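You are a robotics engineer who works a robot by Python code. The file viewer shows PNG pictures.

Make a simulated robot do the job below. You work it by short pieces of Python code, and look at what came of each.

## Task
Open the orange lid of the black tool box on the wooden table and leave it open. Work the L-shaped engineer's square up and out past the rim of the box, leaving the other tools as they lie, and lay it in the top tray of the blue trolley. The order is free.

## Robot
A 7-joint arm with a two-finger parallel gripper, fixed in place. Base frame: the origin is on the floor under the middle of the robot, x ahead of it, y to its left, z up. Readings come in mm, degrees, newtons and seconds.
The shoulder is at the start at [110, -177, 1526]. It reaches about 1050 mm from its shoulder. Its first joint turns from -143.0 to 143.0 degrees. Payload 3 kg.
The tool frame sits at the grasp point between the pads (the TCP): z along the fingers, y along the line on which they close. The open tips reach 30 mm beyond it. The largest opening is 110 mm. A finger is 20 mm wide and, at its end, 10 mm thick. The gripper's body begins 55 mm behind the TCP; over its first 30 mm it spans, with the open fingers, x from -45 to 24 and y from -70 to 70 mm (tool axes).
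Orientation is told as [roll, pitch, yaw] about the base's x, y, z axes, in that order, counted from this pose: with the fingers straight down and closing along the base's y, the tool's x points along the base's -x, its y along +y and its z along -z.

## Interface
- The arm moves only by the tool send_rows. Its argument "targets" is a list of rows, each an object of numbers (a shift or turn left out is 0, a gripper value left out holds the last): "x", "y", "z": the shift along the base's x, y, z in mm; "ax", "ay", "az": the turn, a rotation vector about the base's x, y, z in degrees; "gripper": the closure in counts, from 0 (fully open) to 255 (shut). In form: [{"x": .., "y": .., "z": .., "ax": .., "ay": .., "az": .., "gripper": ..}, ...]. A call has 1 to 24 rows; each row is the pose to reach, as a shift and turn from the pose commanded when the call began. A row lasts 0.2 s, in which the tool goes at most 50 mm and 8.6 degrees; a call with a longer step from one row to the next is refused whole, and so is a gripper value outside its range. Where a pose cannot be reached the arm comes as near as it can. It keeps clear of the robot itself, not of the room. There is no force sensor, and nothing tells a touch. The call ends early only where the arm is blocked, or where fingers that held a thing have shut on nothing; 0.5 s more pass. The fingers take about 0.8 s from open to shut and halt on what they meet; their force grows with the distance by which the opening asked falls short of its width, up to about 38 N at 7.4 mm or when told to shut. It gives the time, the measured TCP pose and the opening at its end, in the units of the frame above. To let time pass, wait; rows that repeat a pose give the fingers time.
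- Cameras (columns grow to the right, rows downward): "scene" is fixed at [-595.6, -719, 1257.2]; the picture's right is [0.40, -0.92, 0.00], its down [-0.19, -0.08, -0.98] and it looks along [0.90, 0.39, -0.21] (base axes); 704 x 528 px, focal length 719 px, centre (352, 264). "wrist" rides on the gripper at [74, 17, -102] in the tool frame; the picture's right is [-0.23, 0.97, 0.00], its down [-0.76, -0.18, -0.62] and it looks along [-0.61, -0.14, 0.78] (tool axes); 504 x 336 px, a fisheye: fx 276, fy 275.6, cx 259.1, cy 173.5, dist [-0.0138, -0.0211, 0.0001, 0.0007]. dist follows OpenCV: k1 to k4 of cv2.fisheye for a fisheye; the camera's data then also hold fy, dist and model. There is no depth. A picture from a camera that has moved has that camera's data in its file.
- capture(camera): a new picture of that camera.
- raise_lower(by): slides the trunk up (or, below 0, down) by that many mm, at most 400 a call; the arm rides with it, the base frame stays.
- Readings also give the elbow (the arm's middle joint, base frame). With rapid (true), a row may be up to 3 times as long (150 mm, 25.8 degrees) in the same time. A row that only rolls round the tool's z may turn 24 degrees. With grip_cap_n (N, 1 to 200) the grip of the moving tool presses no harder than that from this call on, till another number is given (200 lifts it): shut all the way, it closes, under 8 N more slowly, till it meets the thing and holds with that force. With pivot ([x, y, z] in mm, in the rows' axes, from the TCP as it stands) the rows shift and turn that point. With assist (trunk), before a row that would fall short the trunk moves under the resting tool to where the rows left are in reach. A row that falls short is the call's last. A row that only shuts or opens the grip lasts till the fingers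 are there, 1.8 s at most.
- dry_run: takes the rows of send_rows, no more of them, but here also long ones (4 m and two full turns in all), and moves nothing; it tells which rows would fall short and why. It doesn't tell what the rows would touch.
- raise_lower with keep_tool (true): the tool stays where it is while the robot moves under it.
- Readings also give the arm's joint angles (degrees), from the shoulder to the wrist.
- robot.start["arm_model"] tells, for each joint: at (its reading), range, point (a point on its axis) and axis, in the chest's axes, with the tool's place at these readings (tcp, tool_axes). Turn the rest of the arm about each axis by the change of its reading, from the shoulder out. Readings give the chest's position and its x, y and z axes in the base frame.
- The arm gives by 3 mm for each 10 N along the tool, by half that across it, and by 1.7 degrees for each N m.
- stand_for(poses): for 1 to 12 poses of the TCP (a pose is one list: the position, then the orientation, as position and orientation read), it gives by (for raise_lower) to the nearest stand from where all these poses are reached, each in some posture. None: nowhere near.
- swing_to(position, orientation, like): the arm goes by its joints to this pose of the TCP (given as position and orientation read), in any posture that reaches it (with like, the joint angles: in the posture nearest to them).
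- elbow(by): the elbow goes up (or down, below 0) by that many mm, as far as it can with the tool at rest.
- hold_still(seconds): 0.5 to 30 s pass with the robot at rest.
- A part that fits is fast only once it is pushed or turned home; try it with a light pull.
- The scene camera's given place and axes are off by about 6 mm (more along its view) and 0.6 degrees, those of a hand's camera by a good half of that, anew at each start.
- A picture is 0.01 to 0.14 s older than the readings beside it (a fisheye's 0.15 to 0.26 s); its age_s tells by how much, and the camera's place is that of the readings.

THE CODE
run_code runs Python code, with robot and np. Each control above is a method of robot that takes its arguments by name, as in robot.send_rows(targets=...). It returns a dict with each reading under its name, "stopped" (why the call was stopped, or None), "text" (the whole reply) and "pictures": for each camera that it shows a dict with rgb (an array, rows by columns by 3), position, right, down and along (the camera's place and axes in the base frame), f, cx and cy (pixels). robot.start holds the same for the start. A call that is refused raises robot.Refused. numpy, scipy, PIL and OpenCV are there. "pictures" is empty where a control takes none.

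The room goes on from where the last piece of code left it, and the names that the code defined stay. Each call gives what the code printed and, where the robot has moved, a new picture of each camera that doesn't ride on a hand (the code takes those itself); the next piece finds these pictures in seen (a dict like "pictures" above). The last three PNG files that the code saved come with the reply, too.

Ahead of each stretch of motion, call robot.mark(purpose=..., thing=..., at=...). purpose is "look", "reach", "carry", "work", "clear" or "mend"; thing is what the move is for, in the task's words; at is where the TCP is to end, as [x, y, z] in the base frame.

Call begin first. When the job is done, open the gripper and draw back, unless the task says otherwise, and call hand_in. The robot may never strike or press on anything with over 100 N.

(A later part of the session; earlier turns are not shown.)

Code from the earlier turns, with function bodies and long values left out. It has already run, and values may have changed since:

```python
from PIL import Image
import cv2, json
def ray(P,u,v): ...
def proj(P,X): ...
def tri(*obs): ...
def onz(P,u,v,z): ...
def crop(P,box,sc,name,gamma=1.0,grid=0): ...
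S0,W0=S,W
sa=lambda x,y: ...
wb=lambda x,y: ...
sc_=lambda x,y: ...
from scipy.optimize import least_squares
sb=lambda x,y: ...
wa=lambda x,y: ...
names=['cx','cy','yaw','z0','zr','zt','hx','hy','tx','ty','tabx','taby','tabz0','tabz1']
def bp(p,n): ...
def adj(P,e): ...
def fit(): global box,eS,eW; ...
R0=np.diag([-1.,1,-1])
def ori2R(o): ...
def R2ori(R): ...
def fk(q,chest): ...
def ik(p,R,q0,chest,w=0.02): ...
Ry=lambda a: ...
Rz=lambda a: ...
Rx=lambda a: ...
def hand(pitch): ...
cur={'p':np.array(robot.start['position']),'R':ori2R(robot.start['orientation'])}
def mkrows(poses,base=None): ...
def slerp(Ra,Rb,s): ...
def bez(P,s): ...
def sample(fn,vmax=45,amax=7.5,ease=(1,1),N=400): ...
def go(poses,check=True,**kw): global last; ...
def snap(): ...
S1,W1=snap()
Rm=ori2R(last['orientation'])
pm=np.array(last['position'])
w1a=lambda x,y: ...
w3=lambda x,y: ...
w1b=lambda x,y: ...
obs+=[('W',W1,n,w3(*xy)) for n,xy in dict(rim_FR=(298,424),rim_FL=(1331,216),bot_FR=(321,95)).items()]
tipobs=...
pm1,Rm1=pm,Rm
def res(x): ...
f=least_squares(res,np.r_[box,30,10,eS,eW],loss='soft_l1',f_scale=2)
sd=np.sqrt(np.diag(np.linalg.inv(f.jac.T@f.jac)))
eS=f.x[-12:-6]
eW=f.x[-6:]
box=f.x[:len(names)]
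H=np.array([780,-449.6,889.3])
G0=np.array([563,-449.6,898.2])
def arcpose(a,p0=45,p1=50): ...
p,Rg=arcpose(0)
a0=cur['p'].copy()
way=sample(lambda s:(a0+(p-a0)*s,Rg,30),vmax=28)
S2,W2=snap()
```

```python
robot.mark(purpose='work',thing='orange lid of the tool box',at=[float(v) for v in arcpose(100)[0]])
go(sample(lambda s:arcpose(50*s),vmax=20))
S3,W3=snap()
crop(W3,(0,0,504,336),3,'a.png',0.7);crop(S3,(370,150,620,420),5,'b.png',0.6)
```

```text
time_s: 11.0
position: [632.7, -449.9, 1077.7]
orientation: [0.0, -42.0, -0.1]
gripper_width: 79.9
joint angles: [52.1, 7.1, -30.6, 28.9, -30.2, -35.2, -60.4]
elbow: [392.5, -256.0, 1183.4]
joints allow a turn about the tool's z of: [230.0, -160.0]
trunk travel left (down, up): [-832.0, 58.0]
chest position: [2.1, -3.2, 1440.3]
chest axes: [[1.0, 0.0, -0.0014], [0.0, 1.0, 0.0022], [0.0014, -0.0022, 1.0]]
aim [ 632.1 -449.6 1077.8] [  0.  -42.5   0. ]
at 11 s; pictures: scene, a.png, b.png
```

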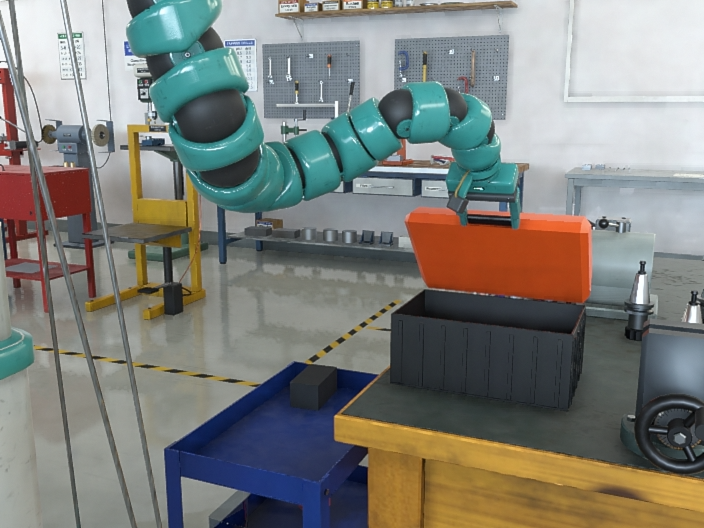

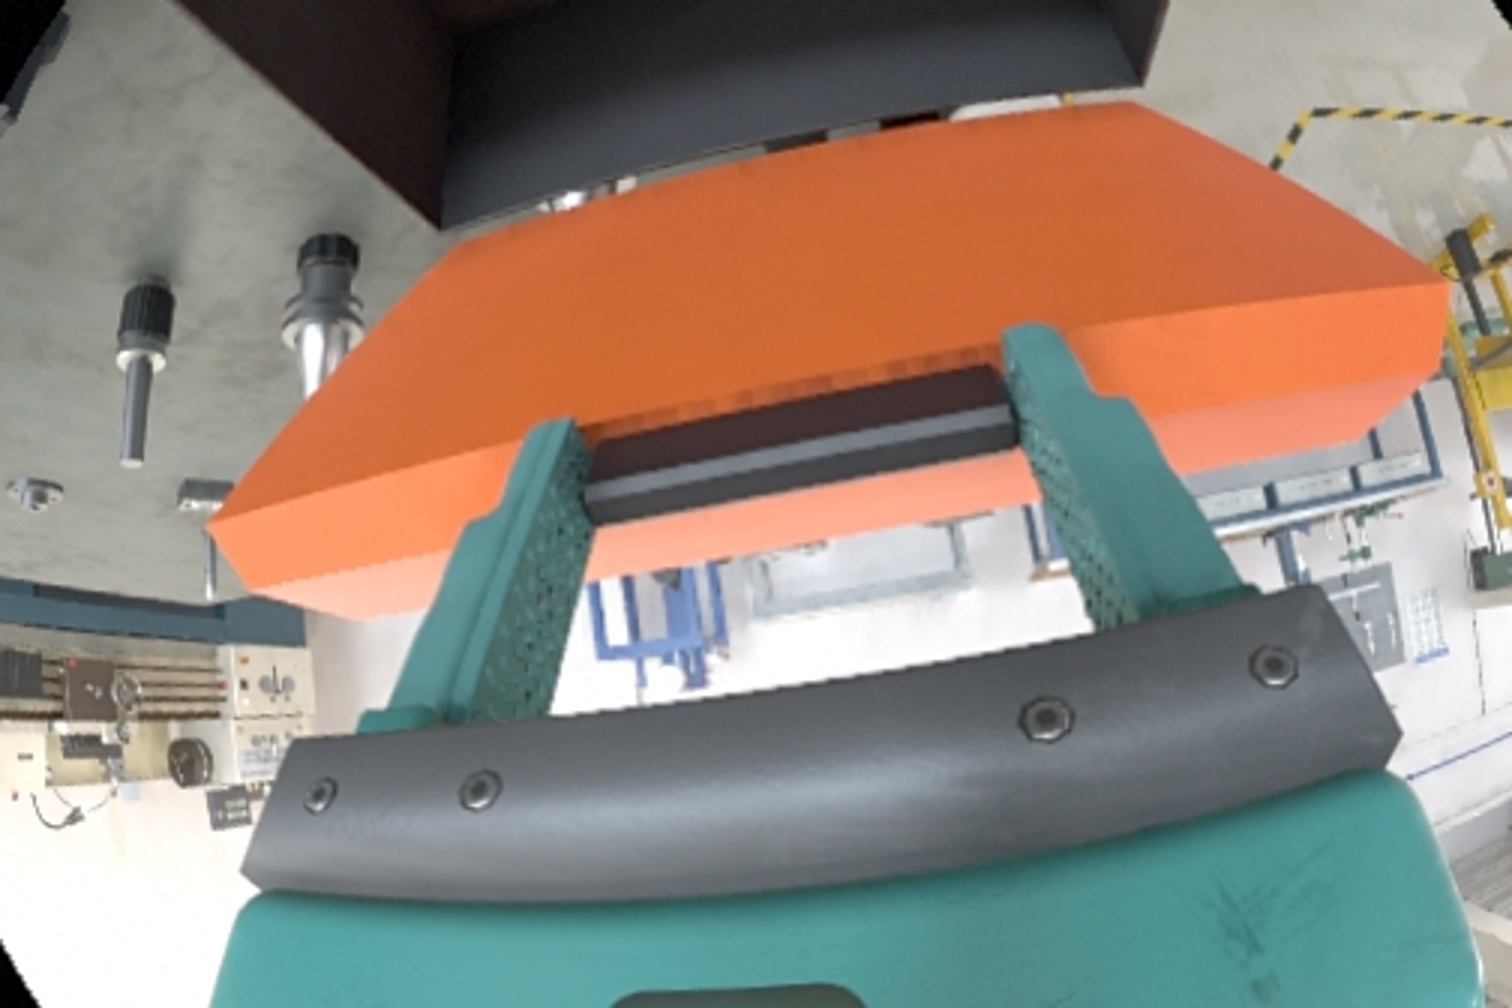

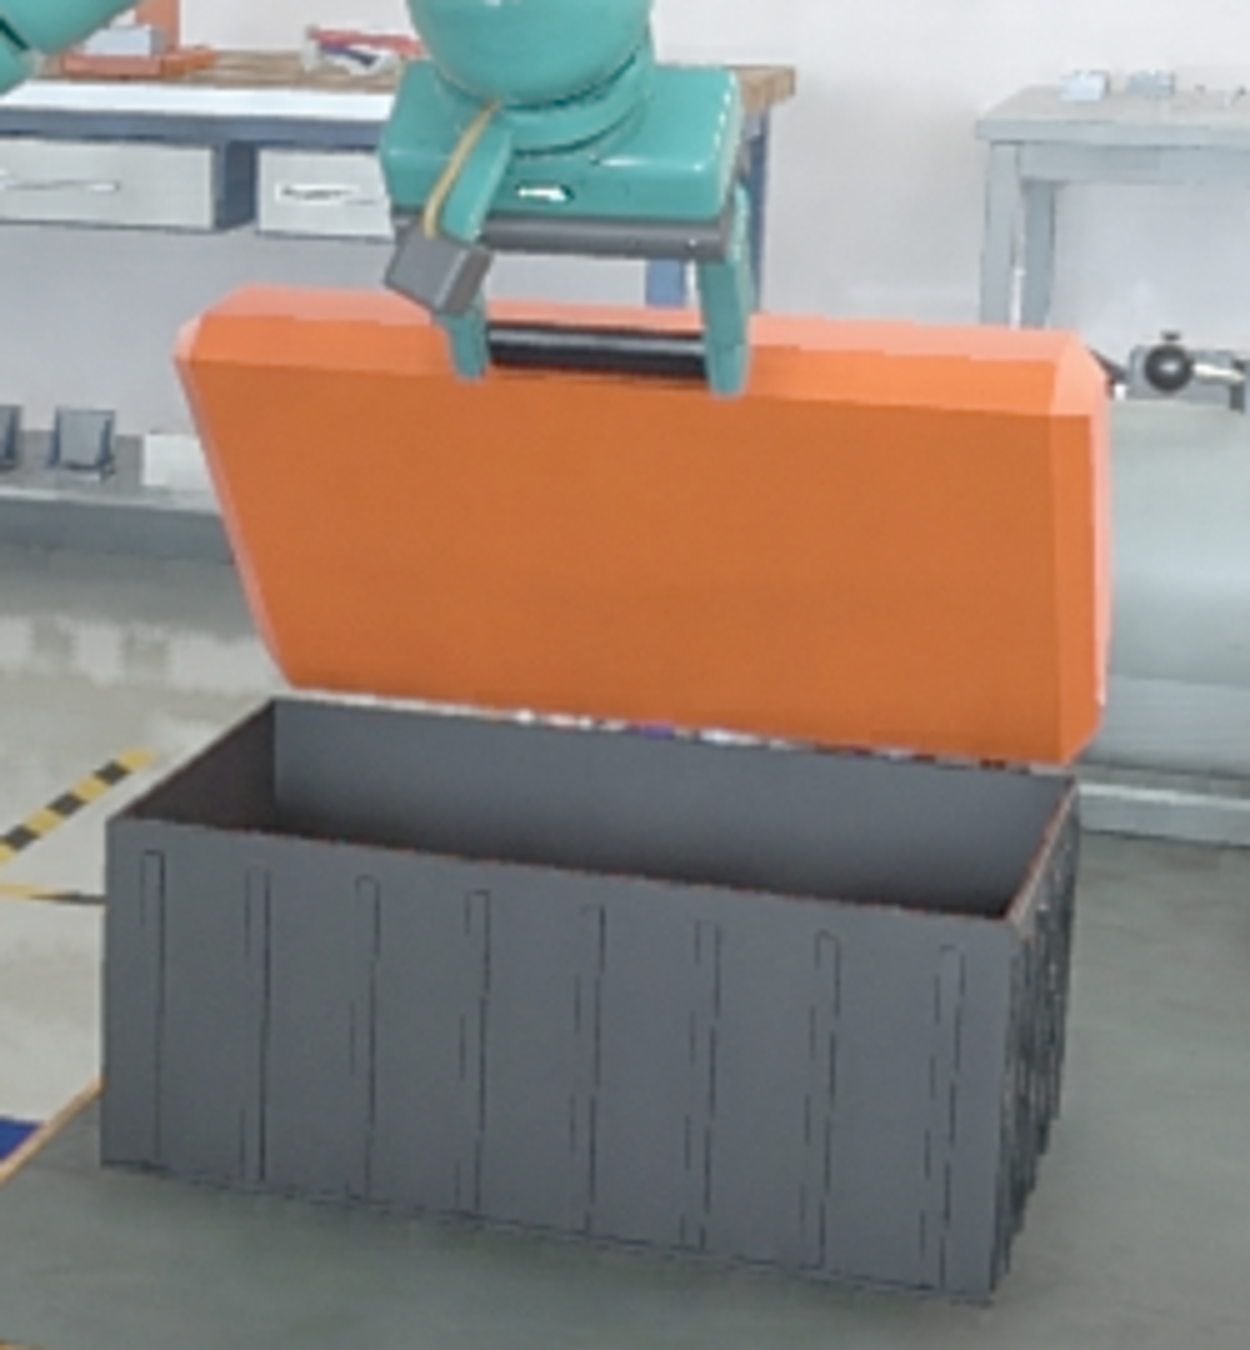

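```python
s3=lambda x,y:(370+x/5-.5,150+y/5-.5)
B=dict(zip(names,box))
def bp2(x,n):
    dx,dy,yaw,hx_,hz_,ang,ly,lx,zg=x
    kind,s=n.split('_'); sx={'F':-1,'B':1}[s[0]]; sy={'L':1,'R':-1}[s[1]]
    if kind=='bot': l=np.array([sx*B['hx'],sy*B['hy'],B['z0']])
    if kind=='rim': l=np.array([sx*B['hx'],sy*B['hy'],B['zr']])
    if kind=='lid':
        l=np.array([-B['hx'] if sx<0 else lx,sy*ly,B['zr']+zg]);h=np.array([hx_,0,B['zr']+hz_]);l=h+Ry(ang)@(l-h)
    return Rz(B['yaw']+yaw)@l+[B['cx']+dx,B['cy']+dy,0]
ob3=[(adj(S3,eS),n,s3(*xy)) for n,xy in dict(rim_FL=(107,822),bot_FL=(101,1163),rim_FR=(1013,925),bot_FR=(992,1303),rim_BL=(272,698),rim_BR=(1080,775),lid_FL=(192,362),lid_FR=(1052,415),lid_BL=(293,686),lid_BR=(1062,765)).items()]
ob3+=[(adj(W3,eW),n,w3(*xy)) for n,xy in dict(rim_BR=(440,232),rim_BL=(1146,86),lid_BR=(455,243),lid_BL=(1130,101),lid_FR=(212,524),lid_FL=(1445,282)).items()]
def fit3(ob,a):
    f=least_squares(lambda x:np.r_[np.concatenate([(proj(P,bp2(x,n))[0]-uv)/.7 for P,n,uv in ob]),(x[7]-101)/2,x[8]/.5],[0,0,0,101,0,a,153,101,0],loss='soft_l1',f_scale=2)
    print(f.x,np.sqrt(np.diag(np.linalg.inv(f.jac.T@f.jac))));print(f.fun);return f.x
x3=fit3(ob3,50)
```

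```text
[  9.9  -0.8  -0.3 111.9   0.8  47.7 153.  105.5  -0. ] [1.1 0.4 0.2 1.4 1.7 0.3 0.7 1.8 0.5]
[ 0.5 -1.1  1.1  0.2  0.3 -0.3 -1.  -0.3  1.7 -1.9 -0.6 -0.9 -0.2 -0.2 -0.   0.4  0.6 -2.3  1.1 -3.2  0.1 -1.3 -2.  -3.   0.6 -1.3  1.  -1.9  0.3
 -1.  -0.   0.6  2.3 -0. ]
at 11 s; pictures: none, as the robot has not moved
```

```python
Sa=adj(S0,eS);Wa=adj(W0,eW)
print(tri((Sa,*sa(745,115)[1:]),(Wa,*wb(295,528)[1:])))
print(tri((Sa,*sa(886,130)[1:]),(Wa,*wb(208,655)[1:])))
for nm,b,t in (('h1',(262,378),(203,450)),('h2',(382,398),(295,528)),('cyl',(478,322),(451,364)),('h3',(266,552),(208,655))):
    X=onz(Wa,*wb(*b)[1:],757);o,d=ray(Wa,*wb(*t)[1:]);k=((X-o)[:2]@d[:2])/(d[:2]@d[:2]);print(nm,X,o+k*d)
crop(W0,(50,80,200,200),8,'a.png',0.7)
Hn=np.array([800,-450,890.])
for a in (95,100,105,110,115,120): print(a,[Hn+Ry(a)@np.array(l) for l in ([-105,0,103],[-37,0,64],[-8,0,25])])
```

```text
(array([ 929.1, -446.5,  955.9]), [4.2, 4.2])
(array([ 972.1, -535.6,  984.1]), [39.2, 39.2])
h1 [ 870.3 -573.3  757. ] [ 873.6 -572.1  876. ]
h2 [ 930.9 -452.1  757. ] [ 932.3 -451.3  945.6]
cyl [ 889.1 -327.7  757. ] [ 890.6 -326.7  830.7]
h3 [1064.9 -708.9  757. ] [1067.5 -707.4  917. ]
95 [array([ 911.8, -450. ,  985.6]), array([ 867. , -450. ,  921.3]), array([ 825.6, -450. ,  895.8])]
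100 [array([ 919.7, -450. ,  975.5]), array([ 869.5, -450. ,  915.3]), array([ 826. , -450. ,  893.5])]
105 [array([ 926.7, -450. ,  964.8]), array([ 871.4, -450. ,  909.2]), array([ 826.2, -450. ,  891.3])]
110 [array([ 932.7, -450. ,  953.4]), array([ 872.8, -450. ,  902.9]), array([ 826.2, -450. ,  889. ])]
115 [array([ 937.7, -450. ,  941.6]), array([ 873.6, -450. ,  896.5]), array([ 826. , -450. ,  886.7])]
120 [array([ 941.7, -450. ,  929.4]), array([ 873.9, -450. ,  890. ]), array([ 825.7, -450. ,  884.4])]
at 11 s; pictures: a.png
```

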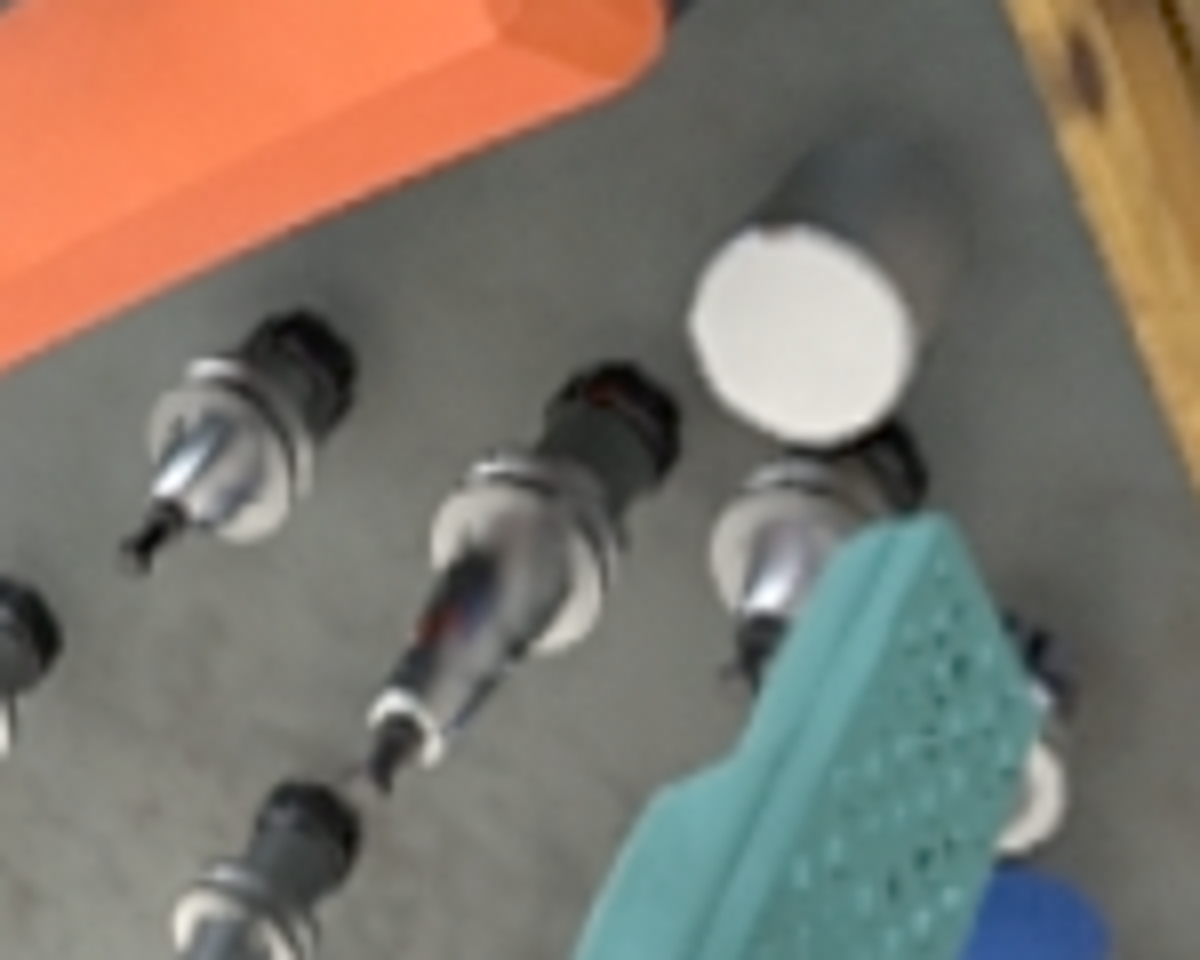

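```python
gnow=cur['p']+22.5*cur['R'][:,2];Hn=np.array([800,-449.6,890.])
v=gnow-Hn;r0=np.linalg.norm(v);ph0=np.degrees(np.arctan2(v[2],-v[0]));print(r0,ph0)
def arc2(a):
    s=(a-47.7)/(100-47.7);ph=np.radians(ph0+a-47.7);r=r0+(228.3-r0)*min(1,s*2)
    R=hand(47.5+9*s);g=Hn+r*np.array([-np.cos(ph),0,np.sin(ph)]);return g-22.5*R[:,2],R
print(robot.dry_run(targets=mkrows([arc2(a) for a in range(55,111,5)]))['text'])
go(sample(lambda s:arc2(47.7+(97-47.7)*s),vmax=20))
S4,W4=snap()
crop(W4,(0,0,504,336),3,'a.png',0.7);crop(S4,(370,150,620,420),5,'b.png',0.6)
```

```text
229.4224295810951 48.28382509640604
every row is in reach
time_s: 14.0
position: [819.4, -450.1, 1133.2]
orientation: [-0.1, -33.8, 0.2]
gripper_width: 79.9
joint angles: [60.0, 23.2, -24.5, 9.0, -5.9, -26.3, -18.0]
elbow: [475.3, -383.5, 1297.1]
joints allow a turn about the tool's z of: [190.0, -150.0]
trunk travel left (down, up): [-832.0, 58.0]
chest position: [4.2, -4.3, 1440.2]
chest axes: [[1.0, -0.0001, -0.0028], [0.0001, 1.0, 0.003], [0.0028, -0.003, 1.0]]
aim [ 817.5 -449.6 1135. ] [  0. -34.   0.]
at 14 s; pictures: scene, a.png, b.png
```

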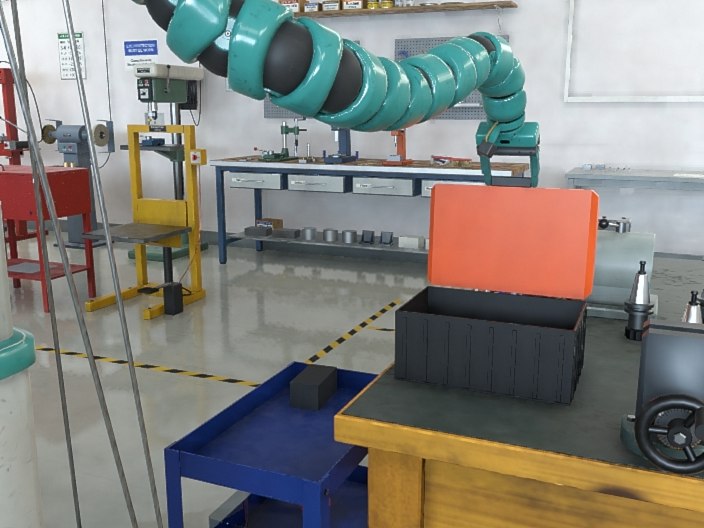

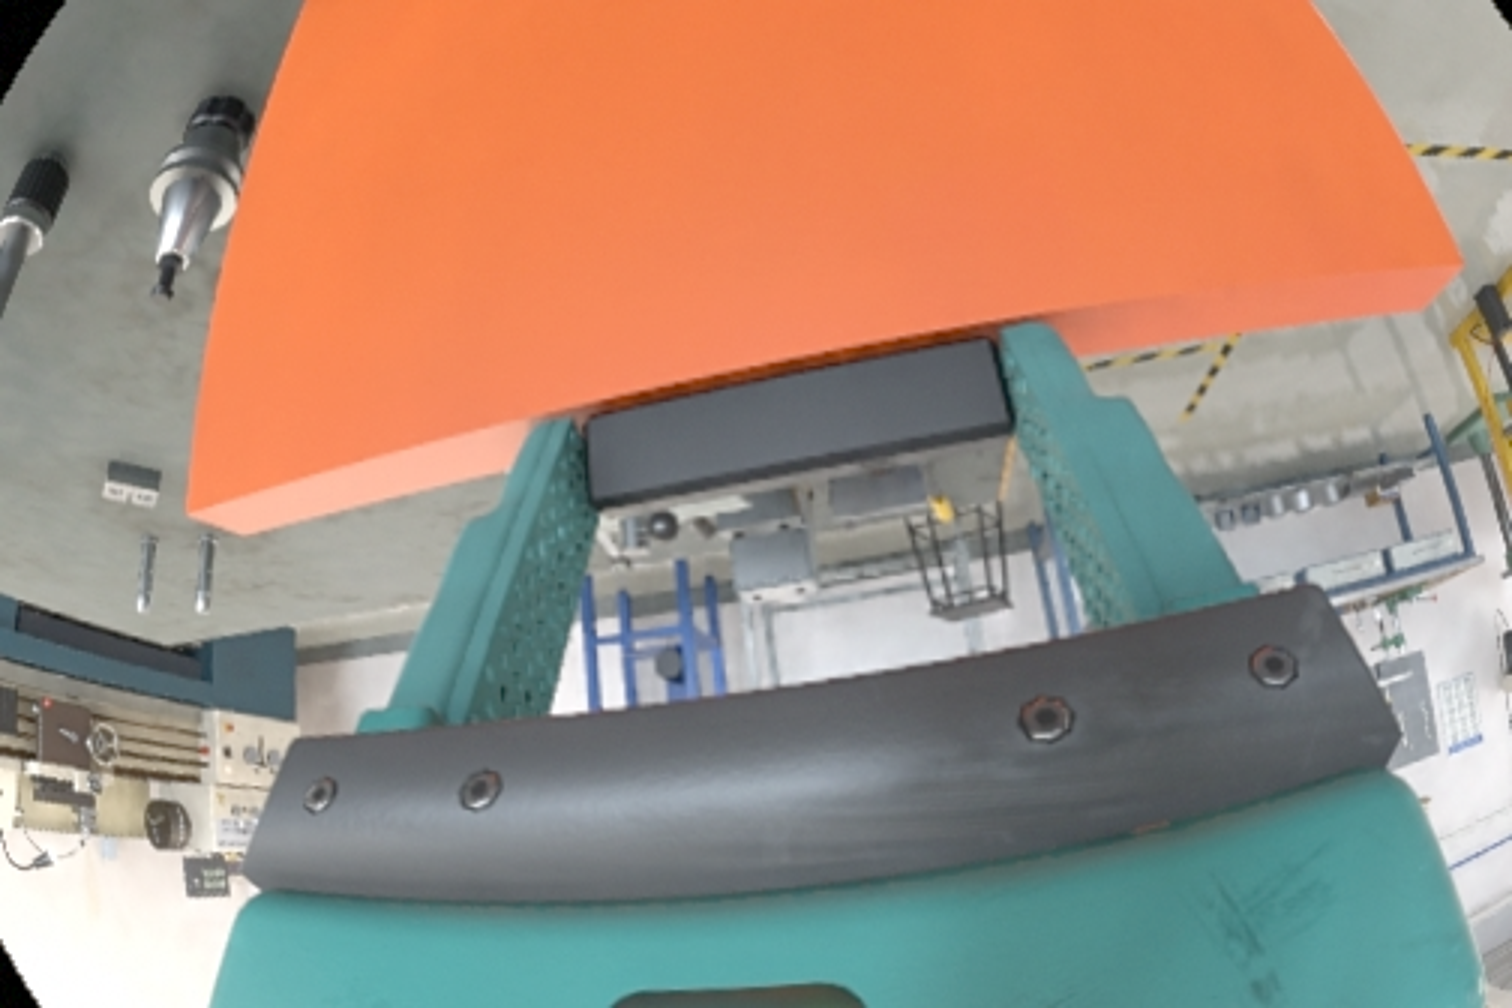

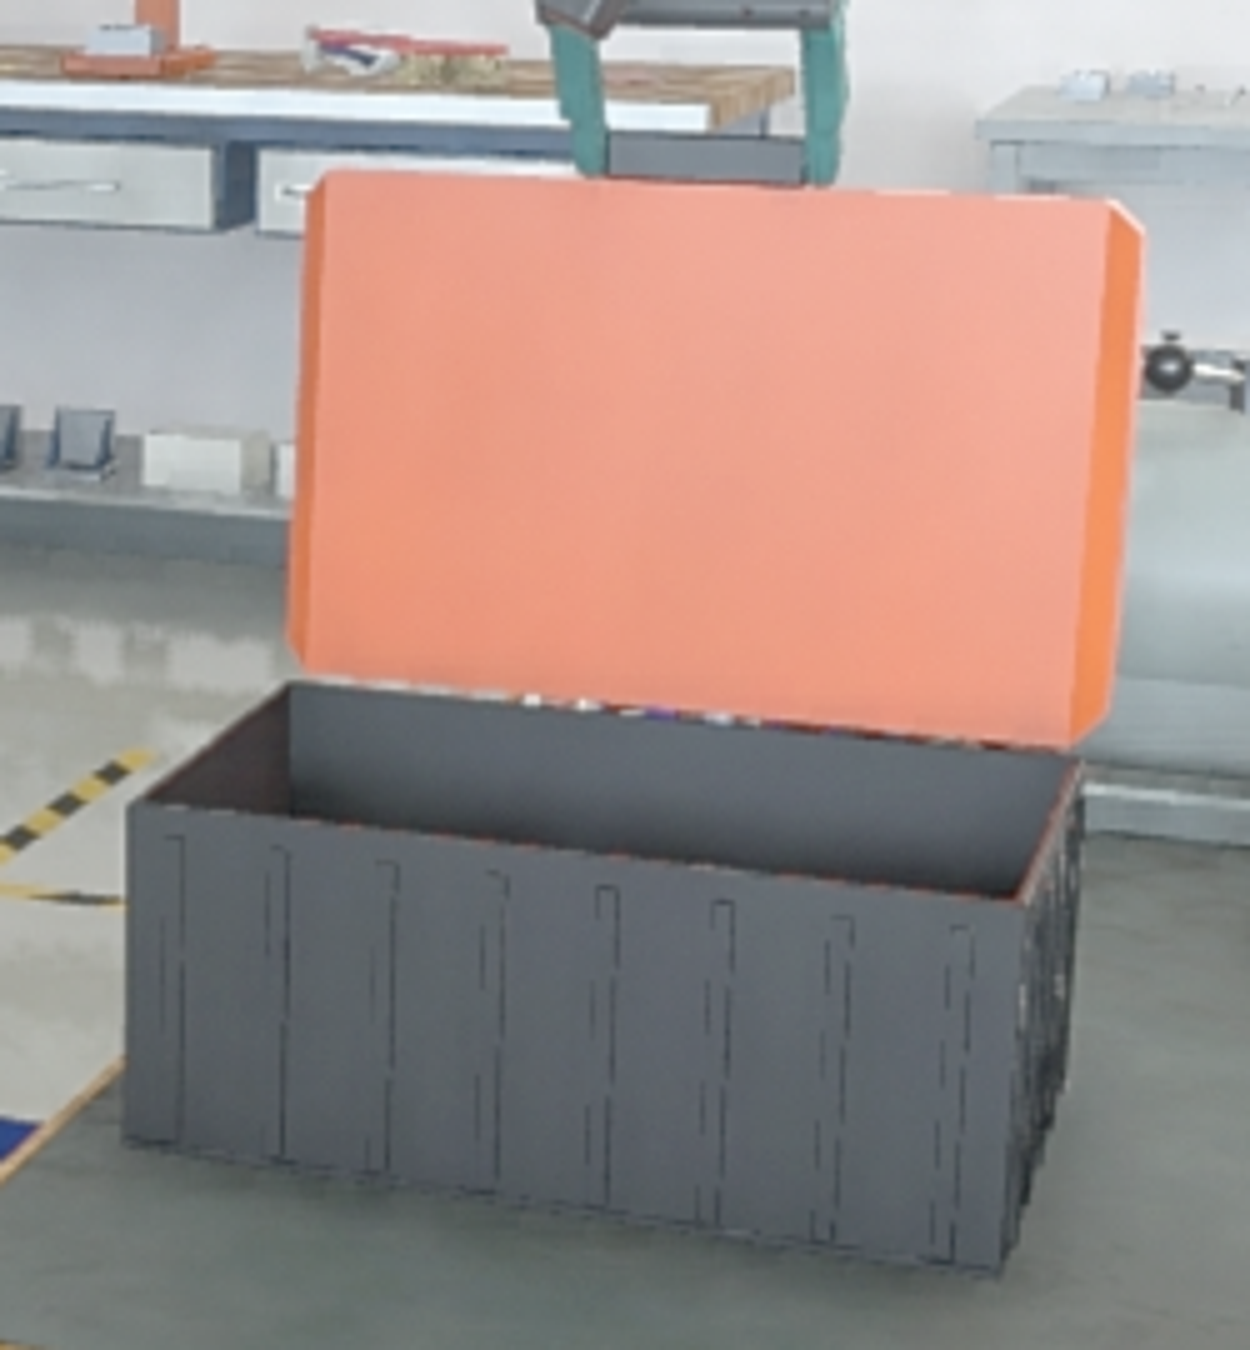

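```python
ob4=[(adj(S4,eS),n,s3(*xy)) for n,xy in dict(rim_FL=(129,803),bot_FL=(122,1140),rim_FR=(1026,906),bot_FR=(1003,1278),rim_BL=(288,682),rim_BR=(1086,760),lid_FL=(328,172),lid_FR=(1110,202),lid_BL=(305,668),lid_BR=(1068,748)).items()]
ob4+=[(adj(W4,eW),n,w3(*xy)) for n,xy in dict(lid_FR=(188,514),lid_FL=(1464,266)).items()]
def bp3(g,x,n):
    dep,hx_,hz_,ly,lx=g; dx,dy,dz,yaw,tilt,ang=x
    kind,s=n.split('_'); sx={'F':0,'B':1}[s[0]]; sy={'L':1,'R':-1}[s[1]];hh=B['zr']-B['z0']
    if kind=='bot': l=np.array([sx*dep,sy*B['hy'],0])
    if kind=='rim': l=np.array([sx*dep,sy*B['hy'],hh])
    if kind=='lid':
        l=np.array([sx*lx,sy*ly,hh]);h=np.array([hx_,0,hh+hz_]);l=h+Ry(ang)@(l-h)
    return Rz(B['yaw']+yaw)@Ry(tilt)@l+[B['cx']-B['hx']+dx,B['cy']+dy,B['z0']+dz]
for wz in (0.01,10):
    def r(x):
        g=x[:5];o=[]
        for ob,xx in ((ob3,x[5:11]),(ob4,x[11:17])):
            o+=[(proj(P,bp3(g,xx,n))[0]-uv)/.6 for P,n,uv in ob]+[[xx[2]*wz,xx[4]*wz*3]]
        return np.r_[np.concatenate(o),(g[4]-g[0])/2]
    f=least_squares(r,[202,210,0,153,202,10,0,0,0,0,48,30,0,0,0,0,92])
    print(f.x[:5],f.x[5:11],f.x[11:],f.cost);print(np.sqrt(np.diag(np.linalg.inv(f.jac.T@f.jac))));print(f.fun)
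ims=[Image.fromarray(P['rgb']).crop((380,280,600,420)).resize((880,560),Image.BICUBIC) for P in (S0,S2,S3,S4)]
o=Image.new('RGB',(1760,1120))
for i,m in enumerate(ims):o.paste(m.point(lambda v:255*(v/255)**.6),(880*(i%2),560*(i//2)))
o.save('a.png')
```

```text
[204.8 213.2  -1.3 153.2 208.8] [ 8.9 -0.4 -0.1 -0.3 -0.2 47.9] [23.5 -2.3  2.8  0.2  0.6 92.2] 41.14194231148066
[1.4 1.2 1.4 0.4 0.8 1.6 0.4 0.8 0.1 0.3 0.3 2.6 0.6 1.  0.1 0.3 0.8]
[ 0.  -0.8  1.   0.7  0.1  0.1 -1.3  0.1  2.3 -2.9 -0.5 -1.9 -0.4 -0.3  0.1  0.4  0.9 -1.9  1.5 -2.8  0.7 -0.3 -2.3 -2.   1.4 -2.2  0.4 -2.5  0.
 -1.   0.3  0.8 -0.  -0.  -0.9 -0.4 -0.3  2.1 -0.  -1.1 -1.   0.2  0.7 -0.1 -0.8 -0.5 -0.2 -0.6  0.8  0.   1.4  0.9  1.4 -1.5  0.4  0.1  0.  -0.6
  0.   0.   2. ]
[205.  213.4  -1.4 153.5 209.1] [ 8.6 -0.3  0.  -0.3 -0.  47.8] [29.  -1.4  0.   0.1  0.  91.7] 46.50924221868013
[1.1 0.9 1.  0.4 0.8 0.9 0.4 0.1 0.1 0.  0.2 1.3 0.5 0.1 0.1 0.  0.6]
[ 0.  -1.   0.9  0.6  0.1 -0.  -1.4  0.1  2.3 -2.5 -0.5 -1.5 -0.6 -0.2  0.5  0.5  0.8 -1.5  1.8 -2.3  0.9 -0.7 -2.6 -2.2  1.4 -2.5  0.4 -2.8  0.5
 -1.2  0.   0.8  0.3 -0.4 -0.4  0.9  0.7  2.5 -0.7  0.3 -1.4  0.7  1.4 -0.6 -1.  -1.  -0.6 -0.6  0.6  0.1  1.8  0.4  1.6 -1.9  0.6 -0.2  0.5 -0.2
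  0.1  0.2  2.1]
at 14 s; pictures: a.png
```

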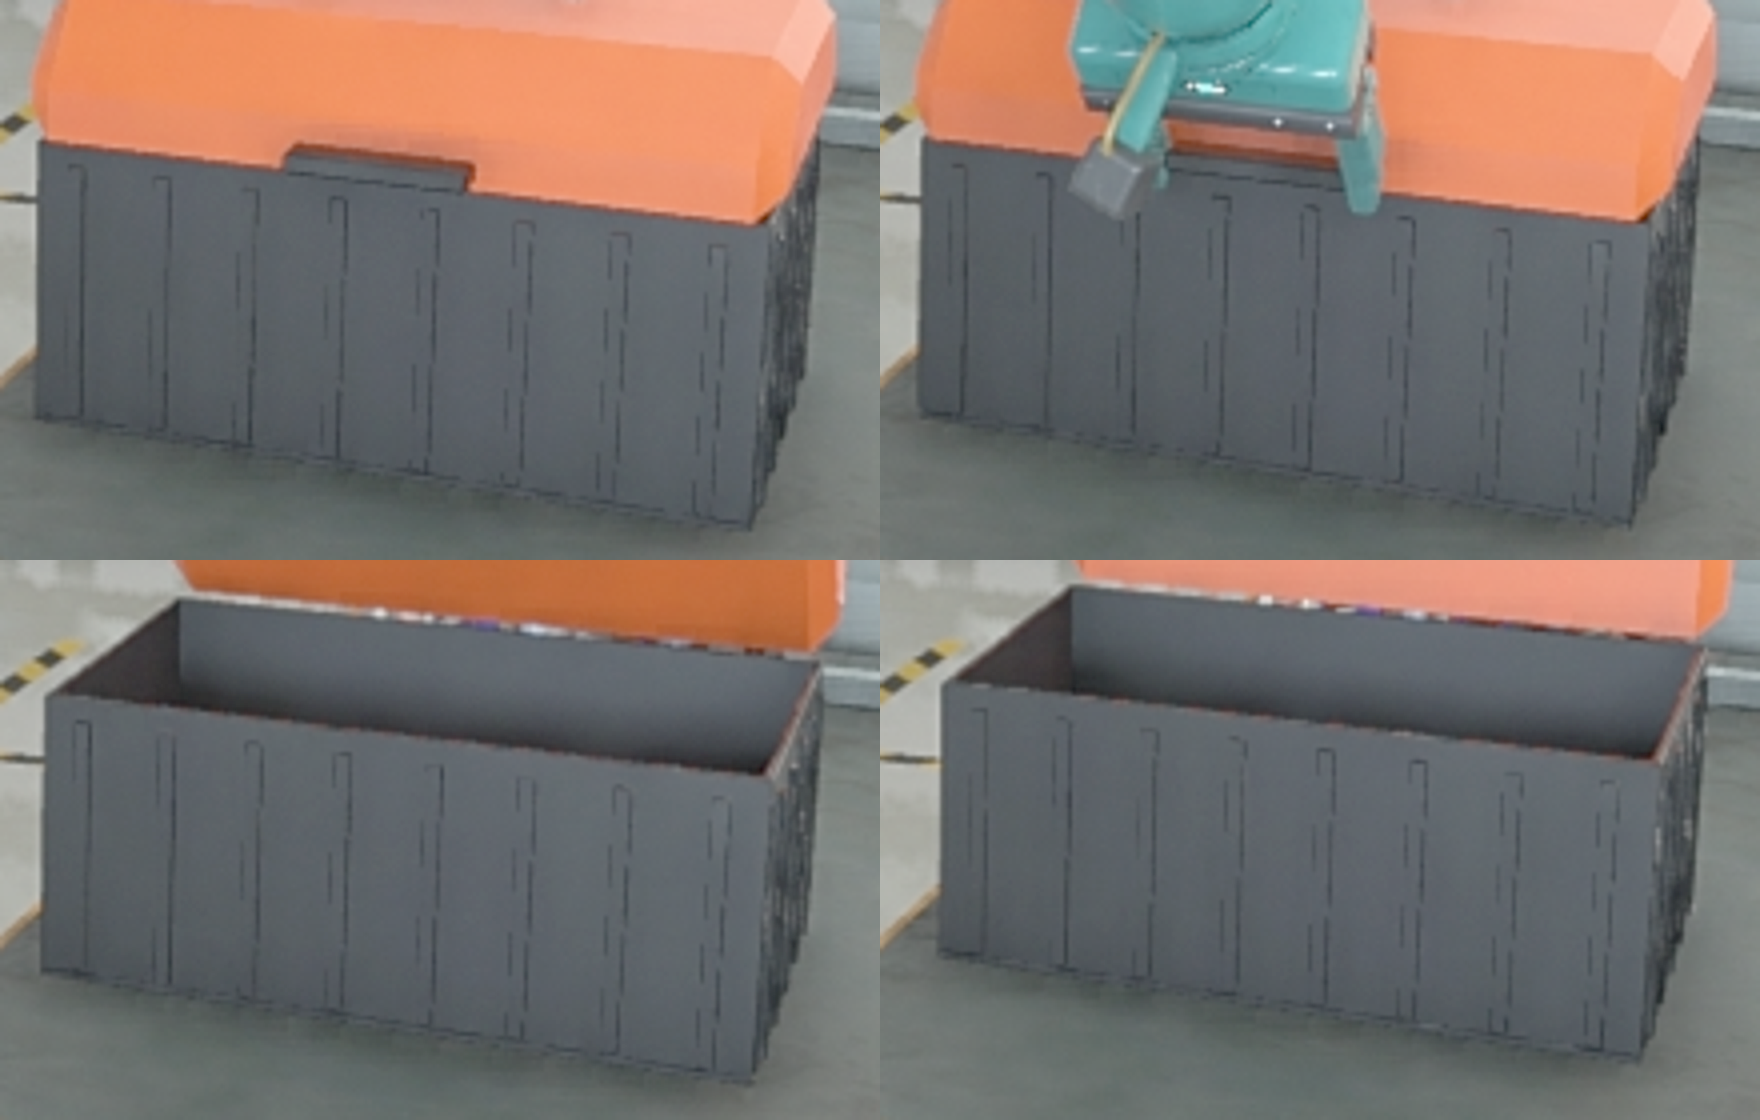

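```python
robot.mark(purpose='clear',thing='orange lid of the tool box',at=[float(v) for v in cur['p']])
go([(cur['p'],cur['R'],25)])
S5,W5=snap()
crop(W5,(0,0,504,336),3,'a.png',0.7);crop(S5,(370,150,620,420),5,'b.png',0.6)
```

```text
time_s: 15.1
position: [819.7, -450.2, 1132.9]
orientation: [0.0, -33.8, 0.1]
gripper_width: 98.9
joint angles: [59.7, 23.4, -24.3, 8.7, -5.3, -26.2, -17.9]
elbow: [476.2, -384.4, 1289.2]
joints allow a turn about the tool's z of: [190.0, -150.0]
trunk travel left (down, up): [-832.0, 58.0]
chest position: [2.1, -3.8, 1440.3]
chest axes: [[1.0, 0.0, -0.0021], [0.0, 1.0, 0.0025], [0.0021, -0.0025, 1.0]]
aim [ 817.5 -449.6 1135. ] [  0. -34.   0.]
at 15 s; pictures: scene, a.png, b.png
```

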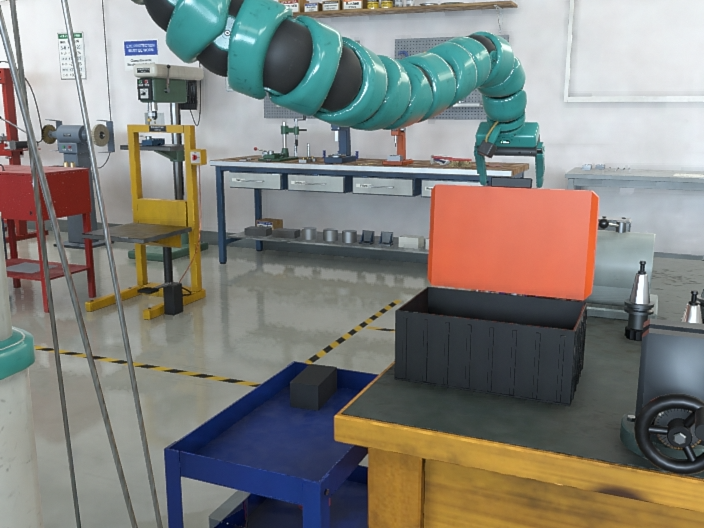

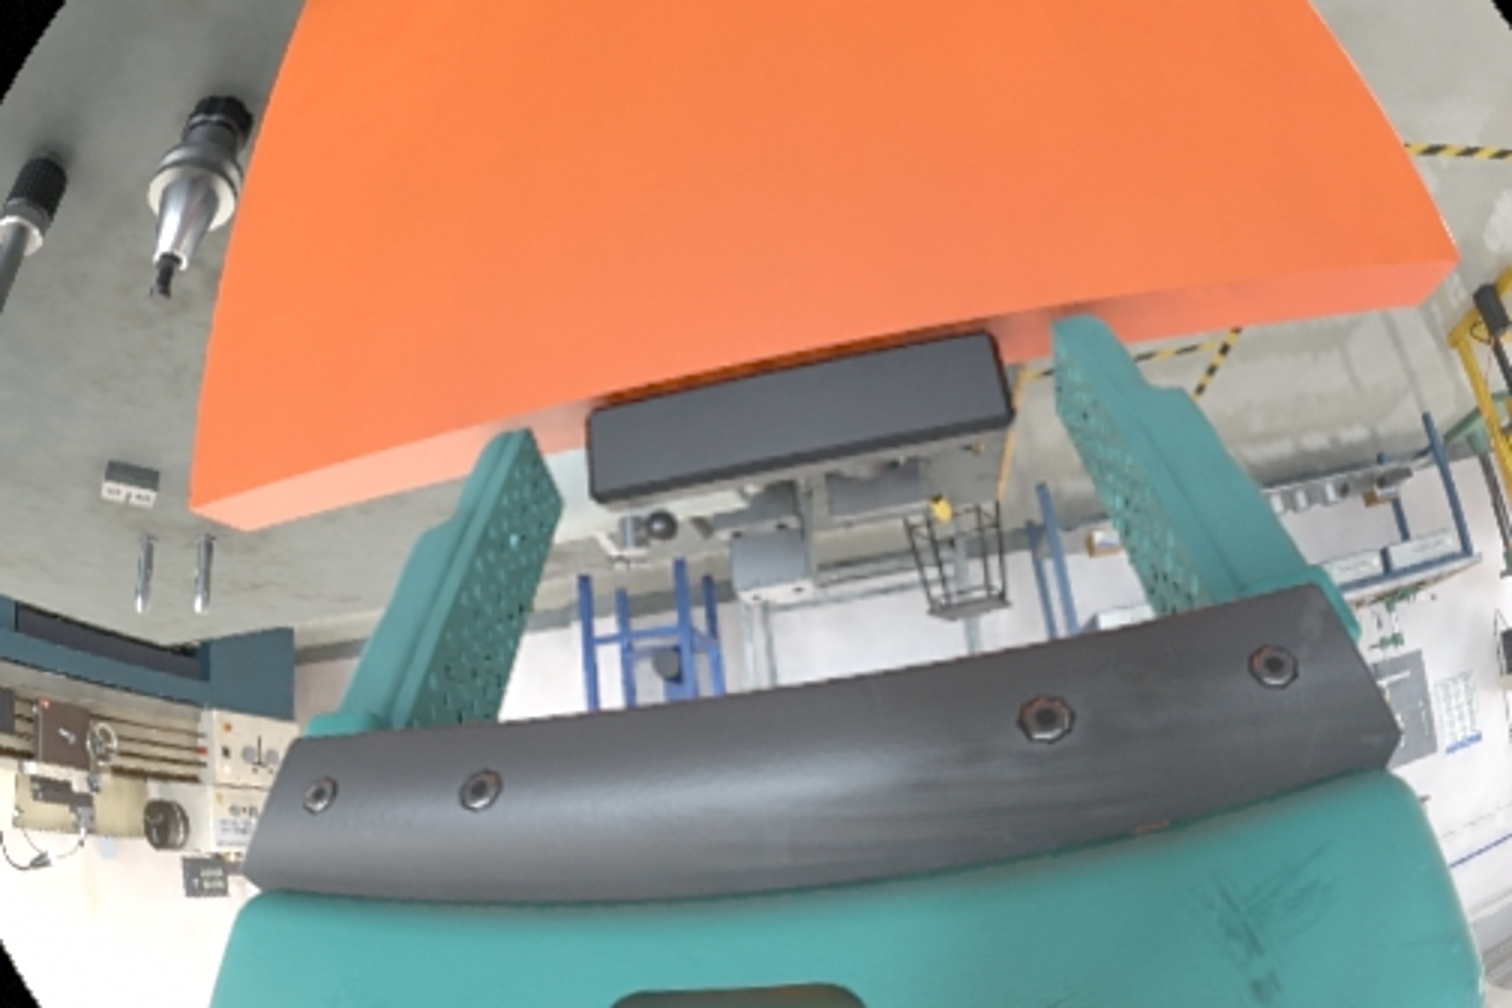

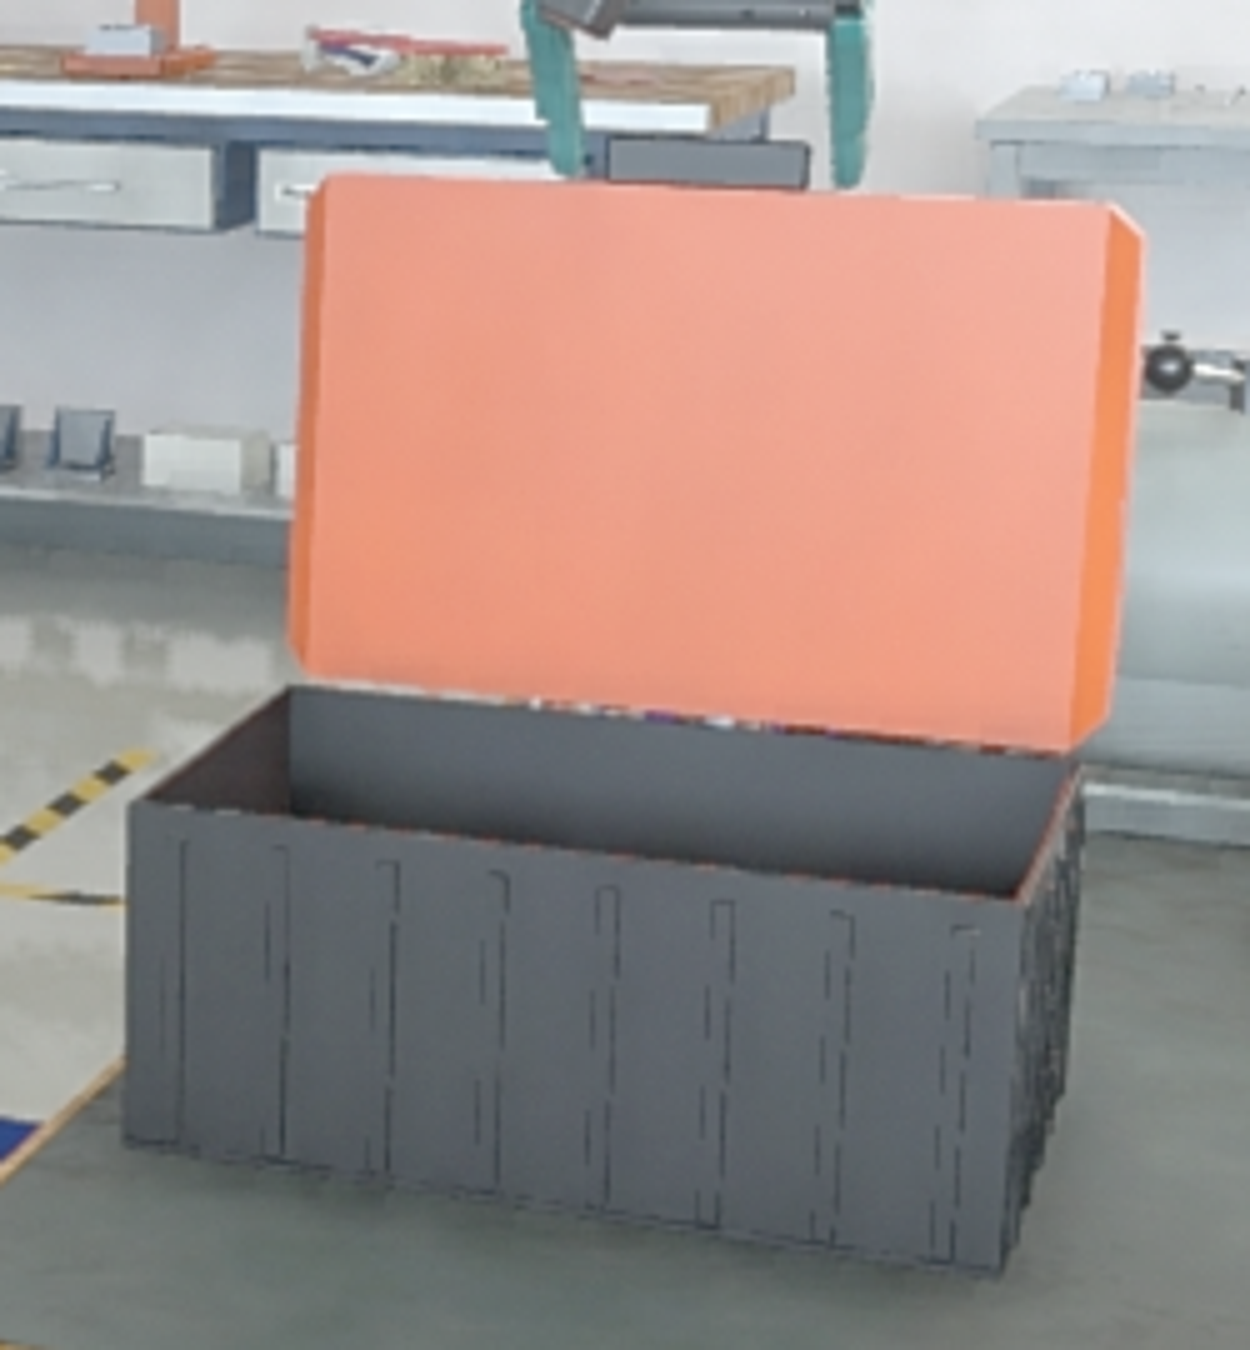

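```python
a0=cur['p'].copy();Ra=cur['R'].copy();pL=np.array([682,-455,1130.])
robot.mark(purpose='reach',thing="engineer's square in the tool box",at=[682,-455,960])
r=go(sample(lambda s:(bez([a0,a0+[-45,0,32],pL],s),slerp(Ra,R0,s)),vmax=38))
if r:
    last=robot.raise_lower(by=-170);print(last['text']);cur['p']=cur['p']+[0,0,-170]
S6,W6=snap()
crop(W6,(0,0,504,336),3,'a.png',0.6)
```

```text
time_s: 16.9
position: [683.3, -455.8, 1129.0]
orientation: [-0.1, -0.1, 0.1]
gripper_width: 98.9
joint angles: [71.1, 31.5, -30.3, 1.9, 3.9, -33.2, -10.0]
elbow: [466.9, -413.1, 1382.9]
joints allow a turn about the tool's z of: [180.0, -160.0]
trunk travel left (down, up): [-832.0, 58.0]
chest position: [2.2, -3.3, 1437.5]
chest axes: [[1.0, 0.0, -0.0018], [0.0, 1.0, 0.0026], [0.0018, -0.0026, 1.0]]
aim [ 682. -455. 1130.] [0. 0. 0.]
time_s: 19.9
position: [683.1, -455.3, 959.1]
orientation: [-0.1, -0.1, 0.1]
gripper_width: 98.9
joint angles: [70.9, 32.7, -30.3, 0.7, 6.9, -32.2, -9.9]
elbow: [469.2, -415.7, 1226.5]
trunk travel left (down, up): [-662.0, 228.0]
chest position: [2.3, -3.4, 1267.1]
chest axes: [[1.0, 0.0, -0.0018], [0.0, 1.0, 0.0025], [0.0018, -0.0025, 1.0]]
at 20 s; pictures: scene, a.png
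```

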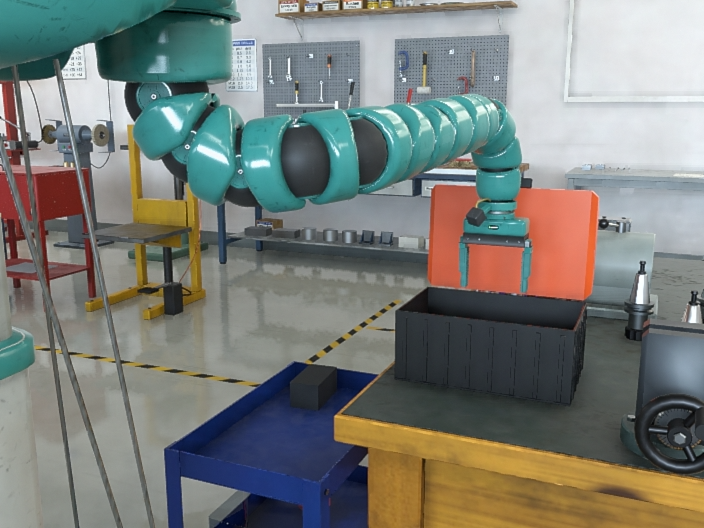

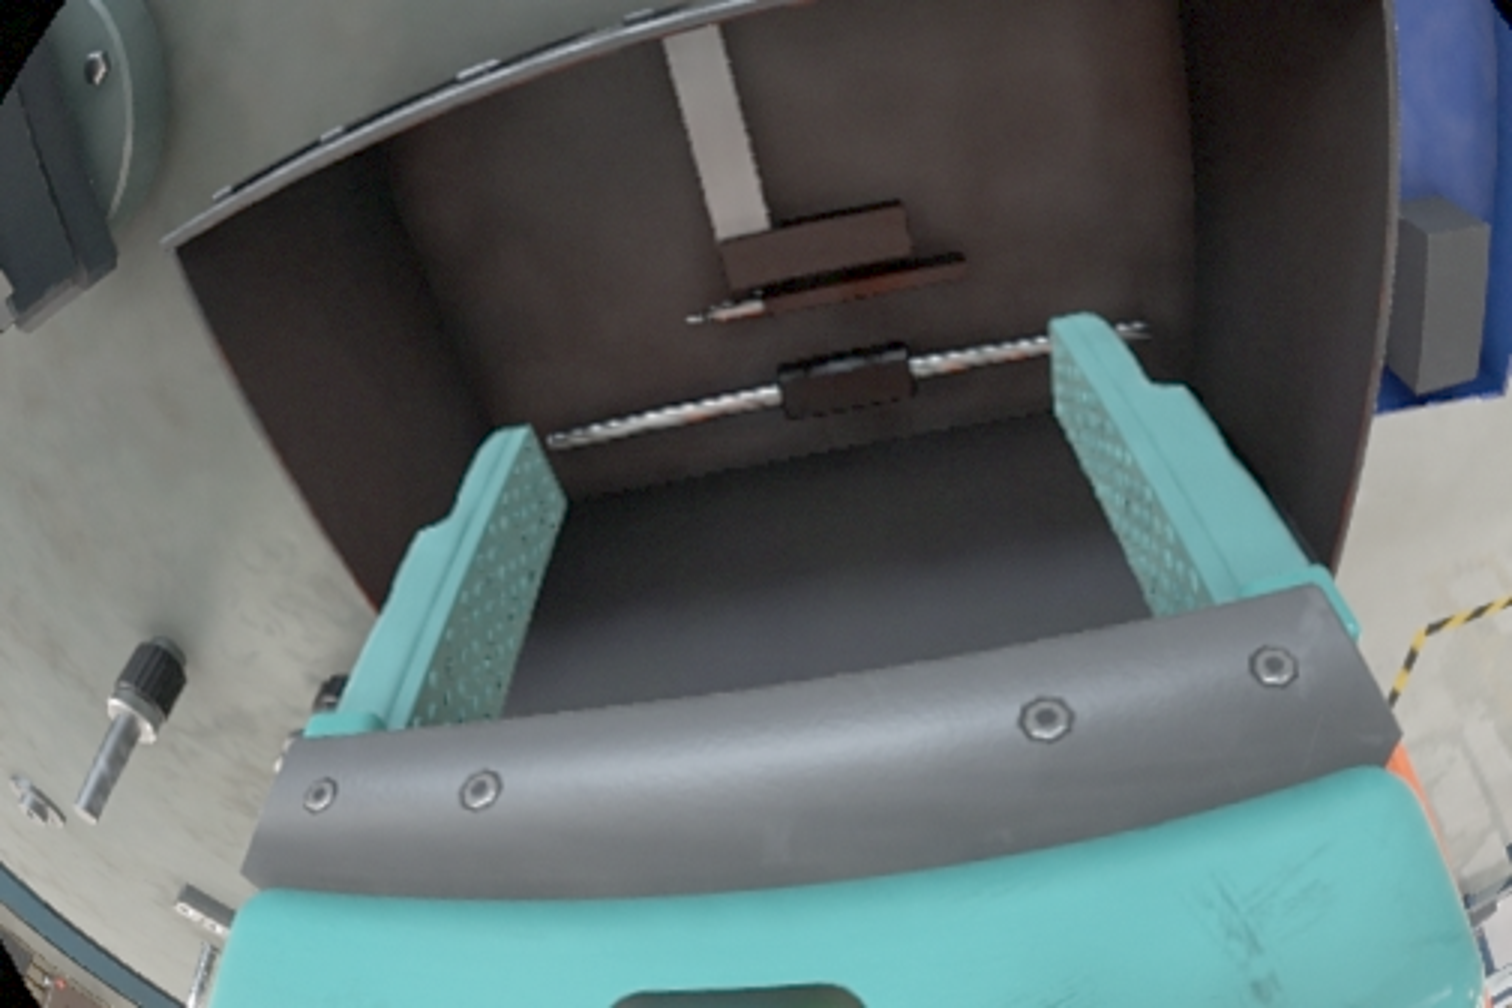

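```python
def avg(cam='wrist',n=6):
    Ps=[robot.capture(camera=cam)['pictures'][cam] for i in range(n)];P=dict(Ps[-1]);P['rgb']=np.mean([p['rgb'].astype(float) for p in Ps],0);return P
def top(P,z,xr,yr,sc,name,gamma=.55,step=20):
    xs=np.arange(xr[0],xr[1],1/sc);ys=np.arange(yr[0],yr[1],1/sc)
    X,Y=np.meshgrid(xs,ys,indexing='ij');uv=proj(P,np.c_[X.ravel(),Y.ravel(),np.full(X.size,z)]).astype(np.float32)
    im=cv2.remap(P['rgb'].astype(np.float32),uv[:,0].reshape(X.shape),uv[:,1].reshape(X.shape),cv2.INTER_CUBIC)
    im=np.ascontiguousarray((np.clip(im/255*1.6,0,1)**gamma*255).astype(np.uint8))
    for x in range(int(np.ceil(xr[0]/step))*step,xr[1],step):
        r=int((x-xr[0])*sc);cv2.line(im,(0,r),(14,r),(255,255,0));cv2.putText(im,str(x),(16,r+5),0,.5,(255,255,0))
        for y in range(int(np.ceil(yr[0]/step))*step,yr[1],step):cv2.circle(im,(int((y-yr[0])*sc),r),1,(255,255,0),-1)
    for y in range(int(np.ceil(yr[0]/step))*step,yr[1],step):
        c=int((y-yr[0])*sc);cv2.line(im,(c,0),(c,14),(255,255,0));cv2.putText(im,str(y),(c-22,28),0,.5,(255,255,0))
    Image.fromarray(im).save(name)
W6=avg();W6a=adj(W6,eW)
top(W6a,760,(580,830),(-630,-270),4,'a.png')
crop(W6,(210,0,340,150),9,'b.png',0.5)
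top(W6a,889,(580,830),(-630,-270),4,'c.png')
print(W6a['position'])
```

```text
[ 604.6 -438.1 1061.6]
at 20 s; pictures: a.png, b.png, c.png
```

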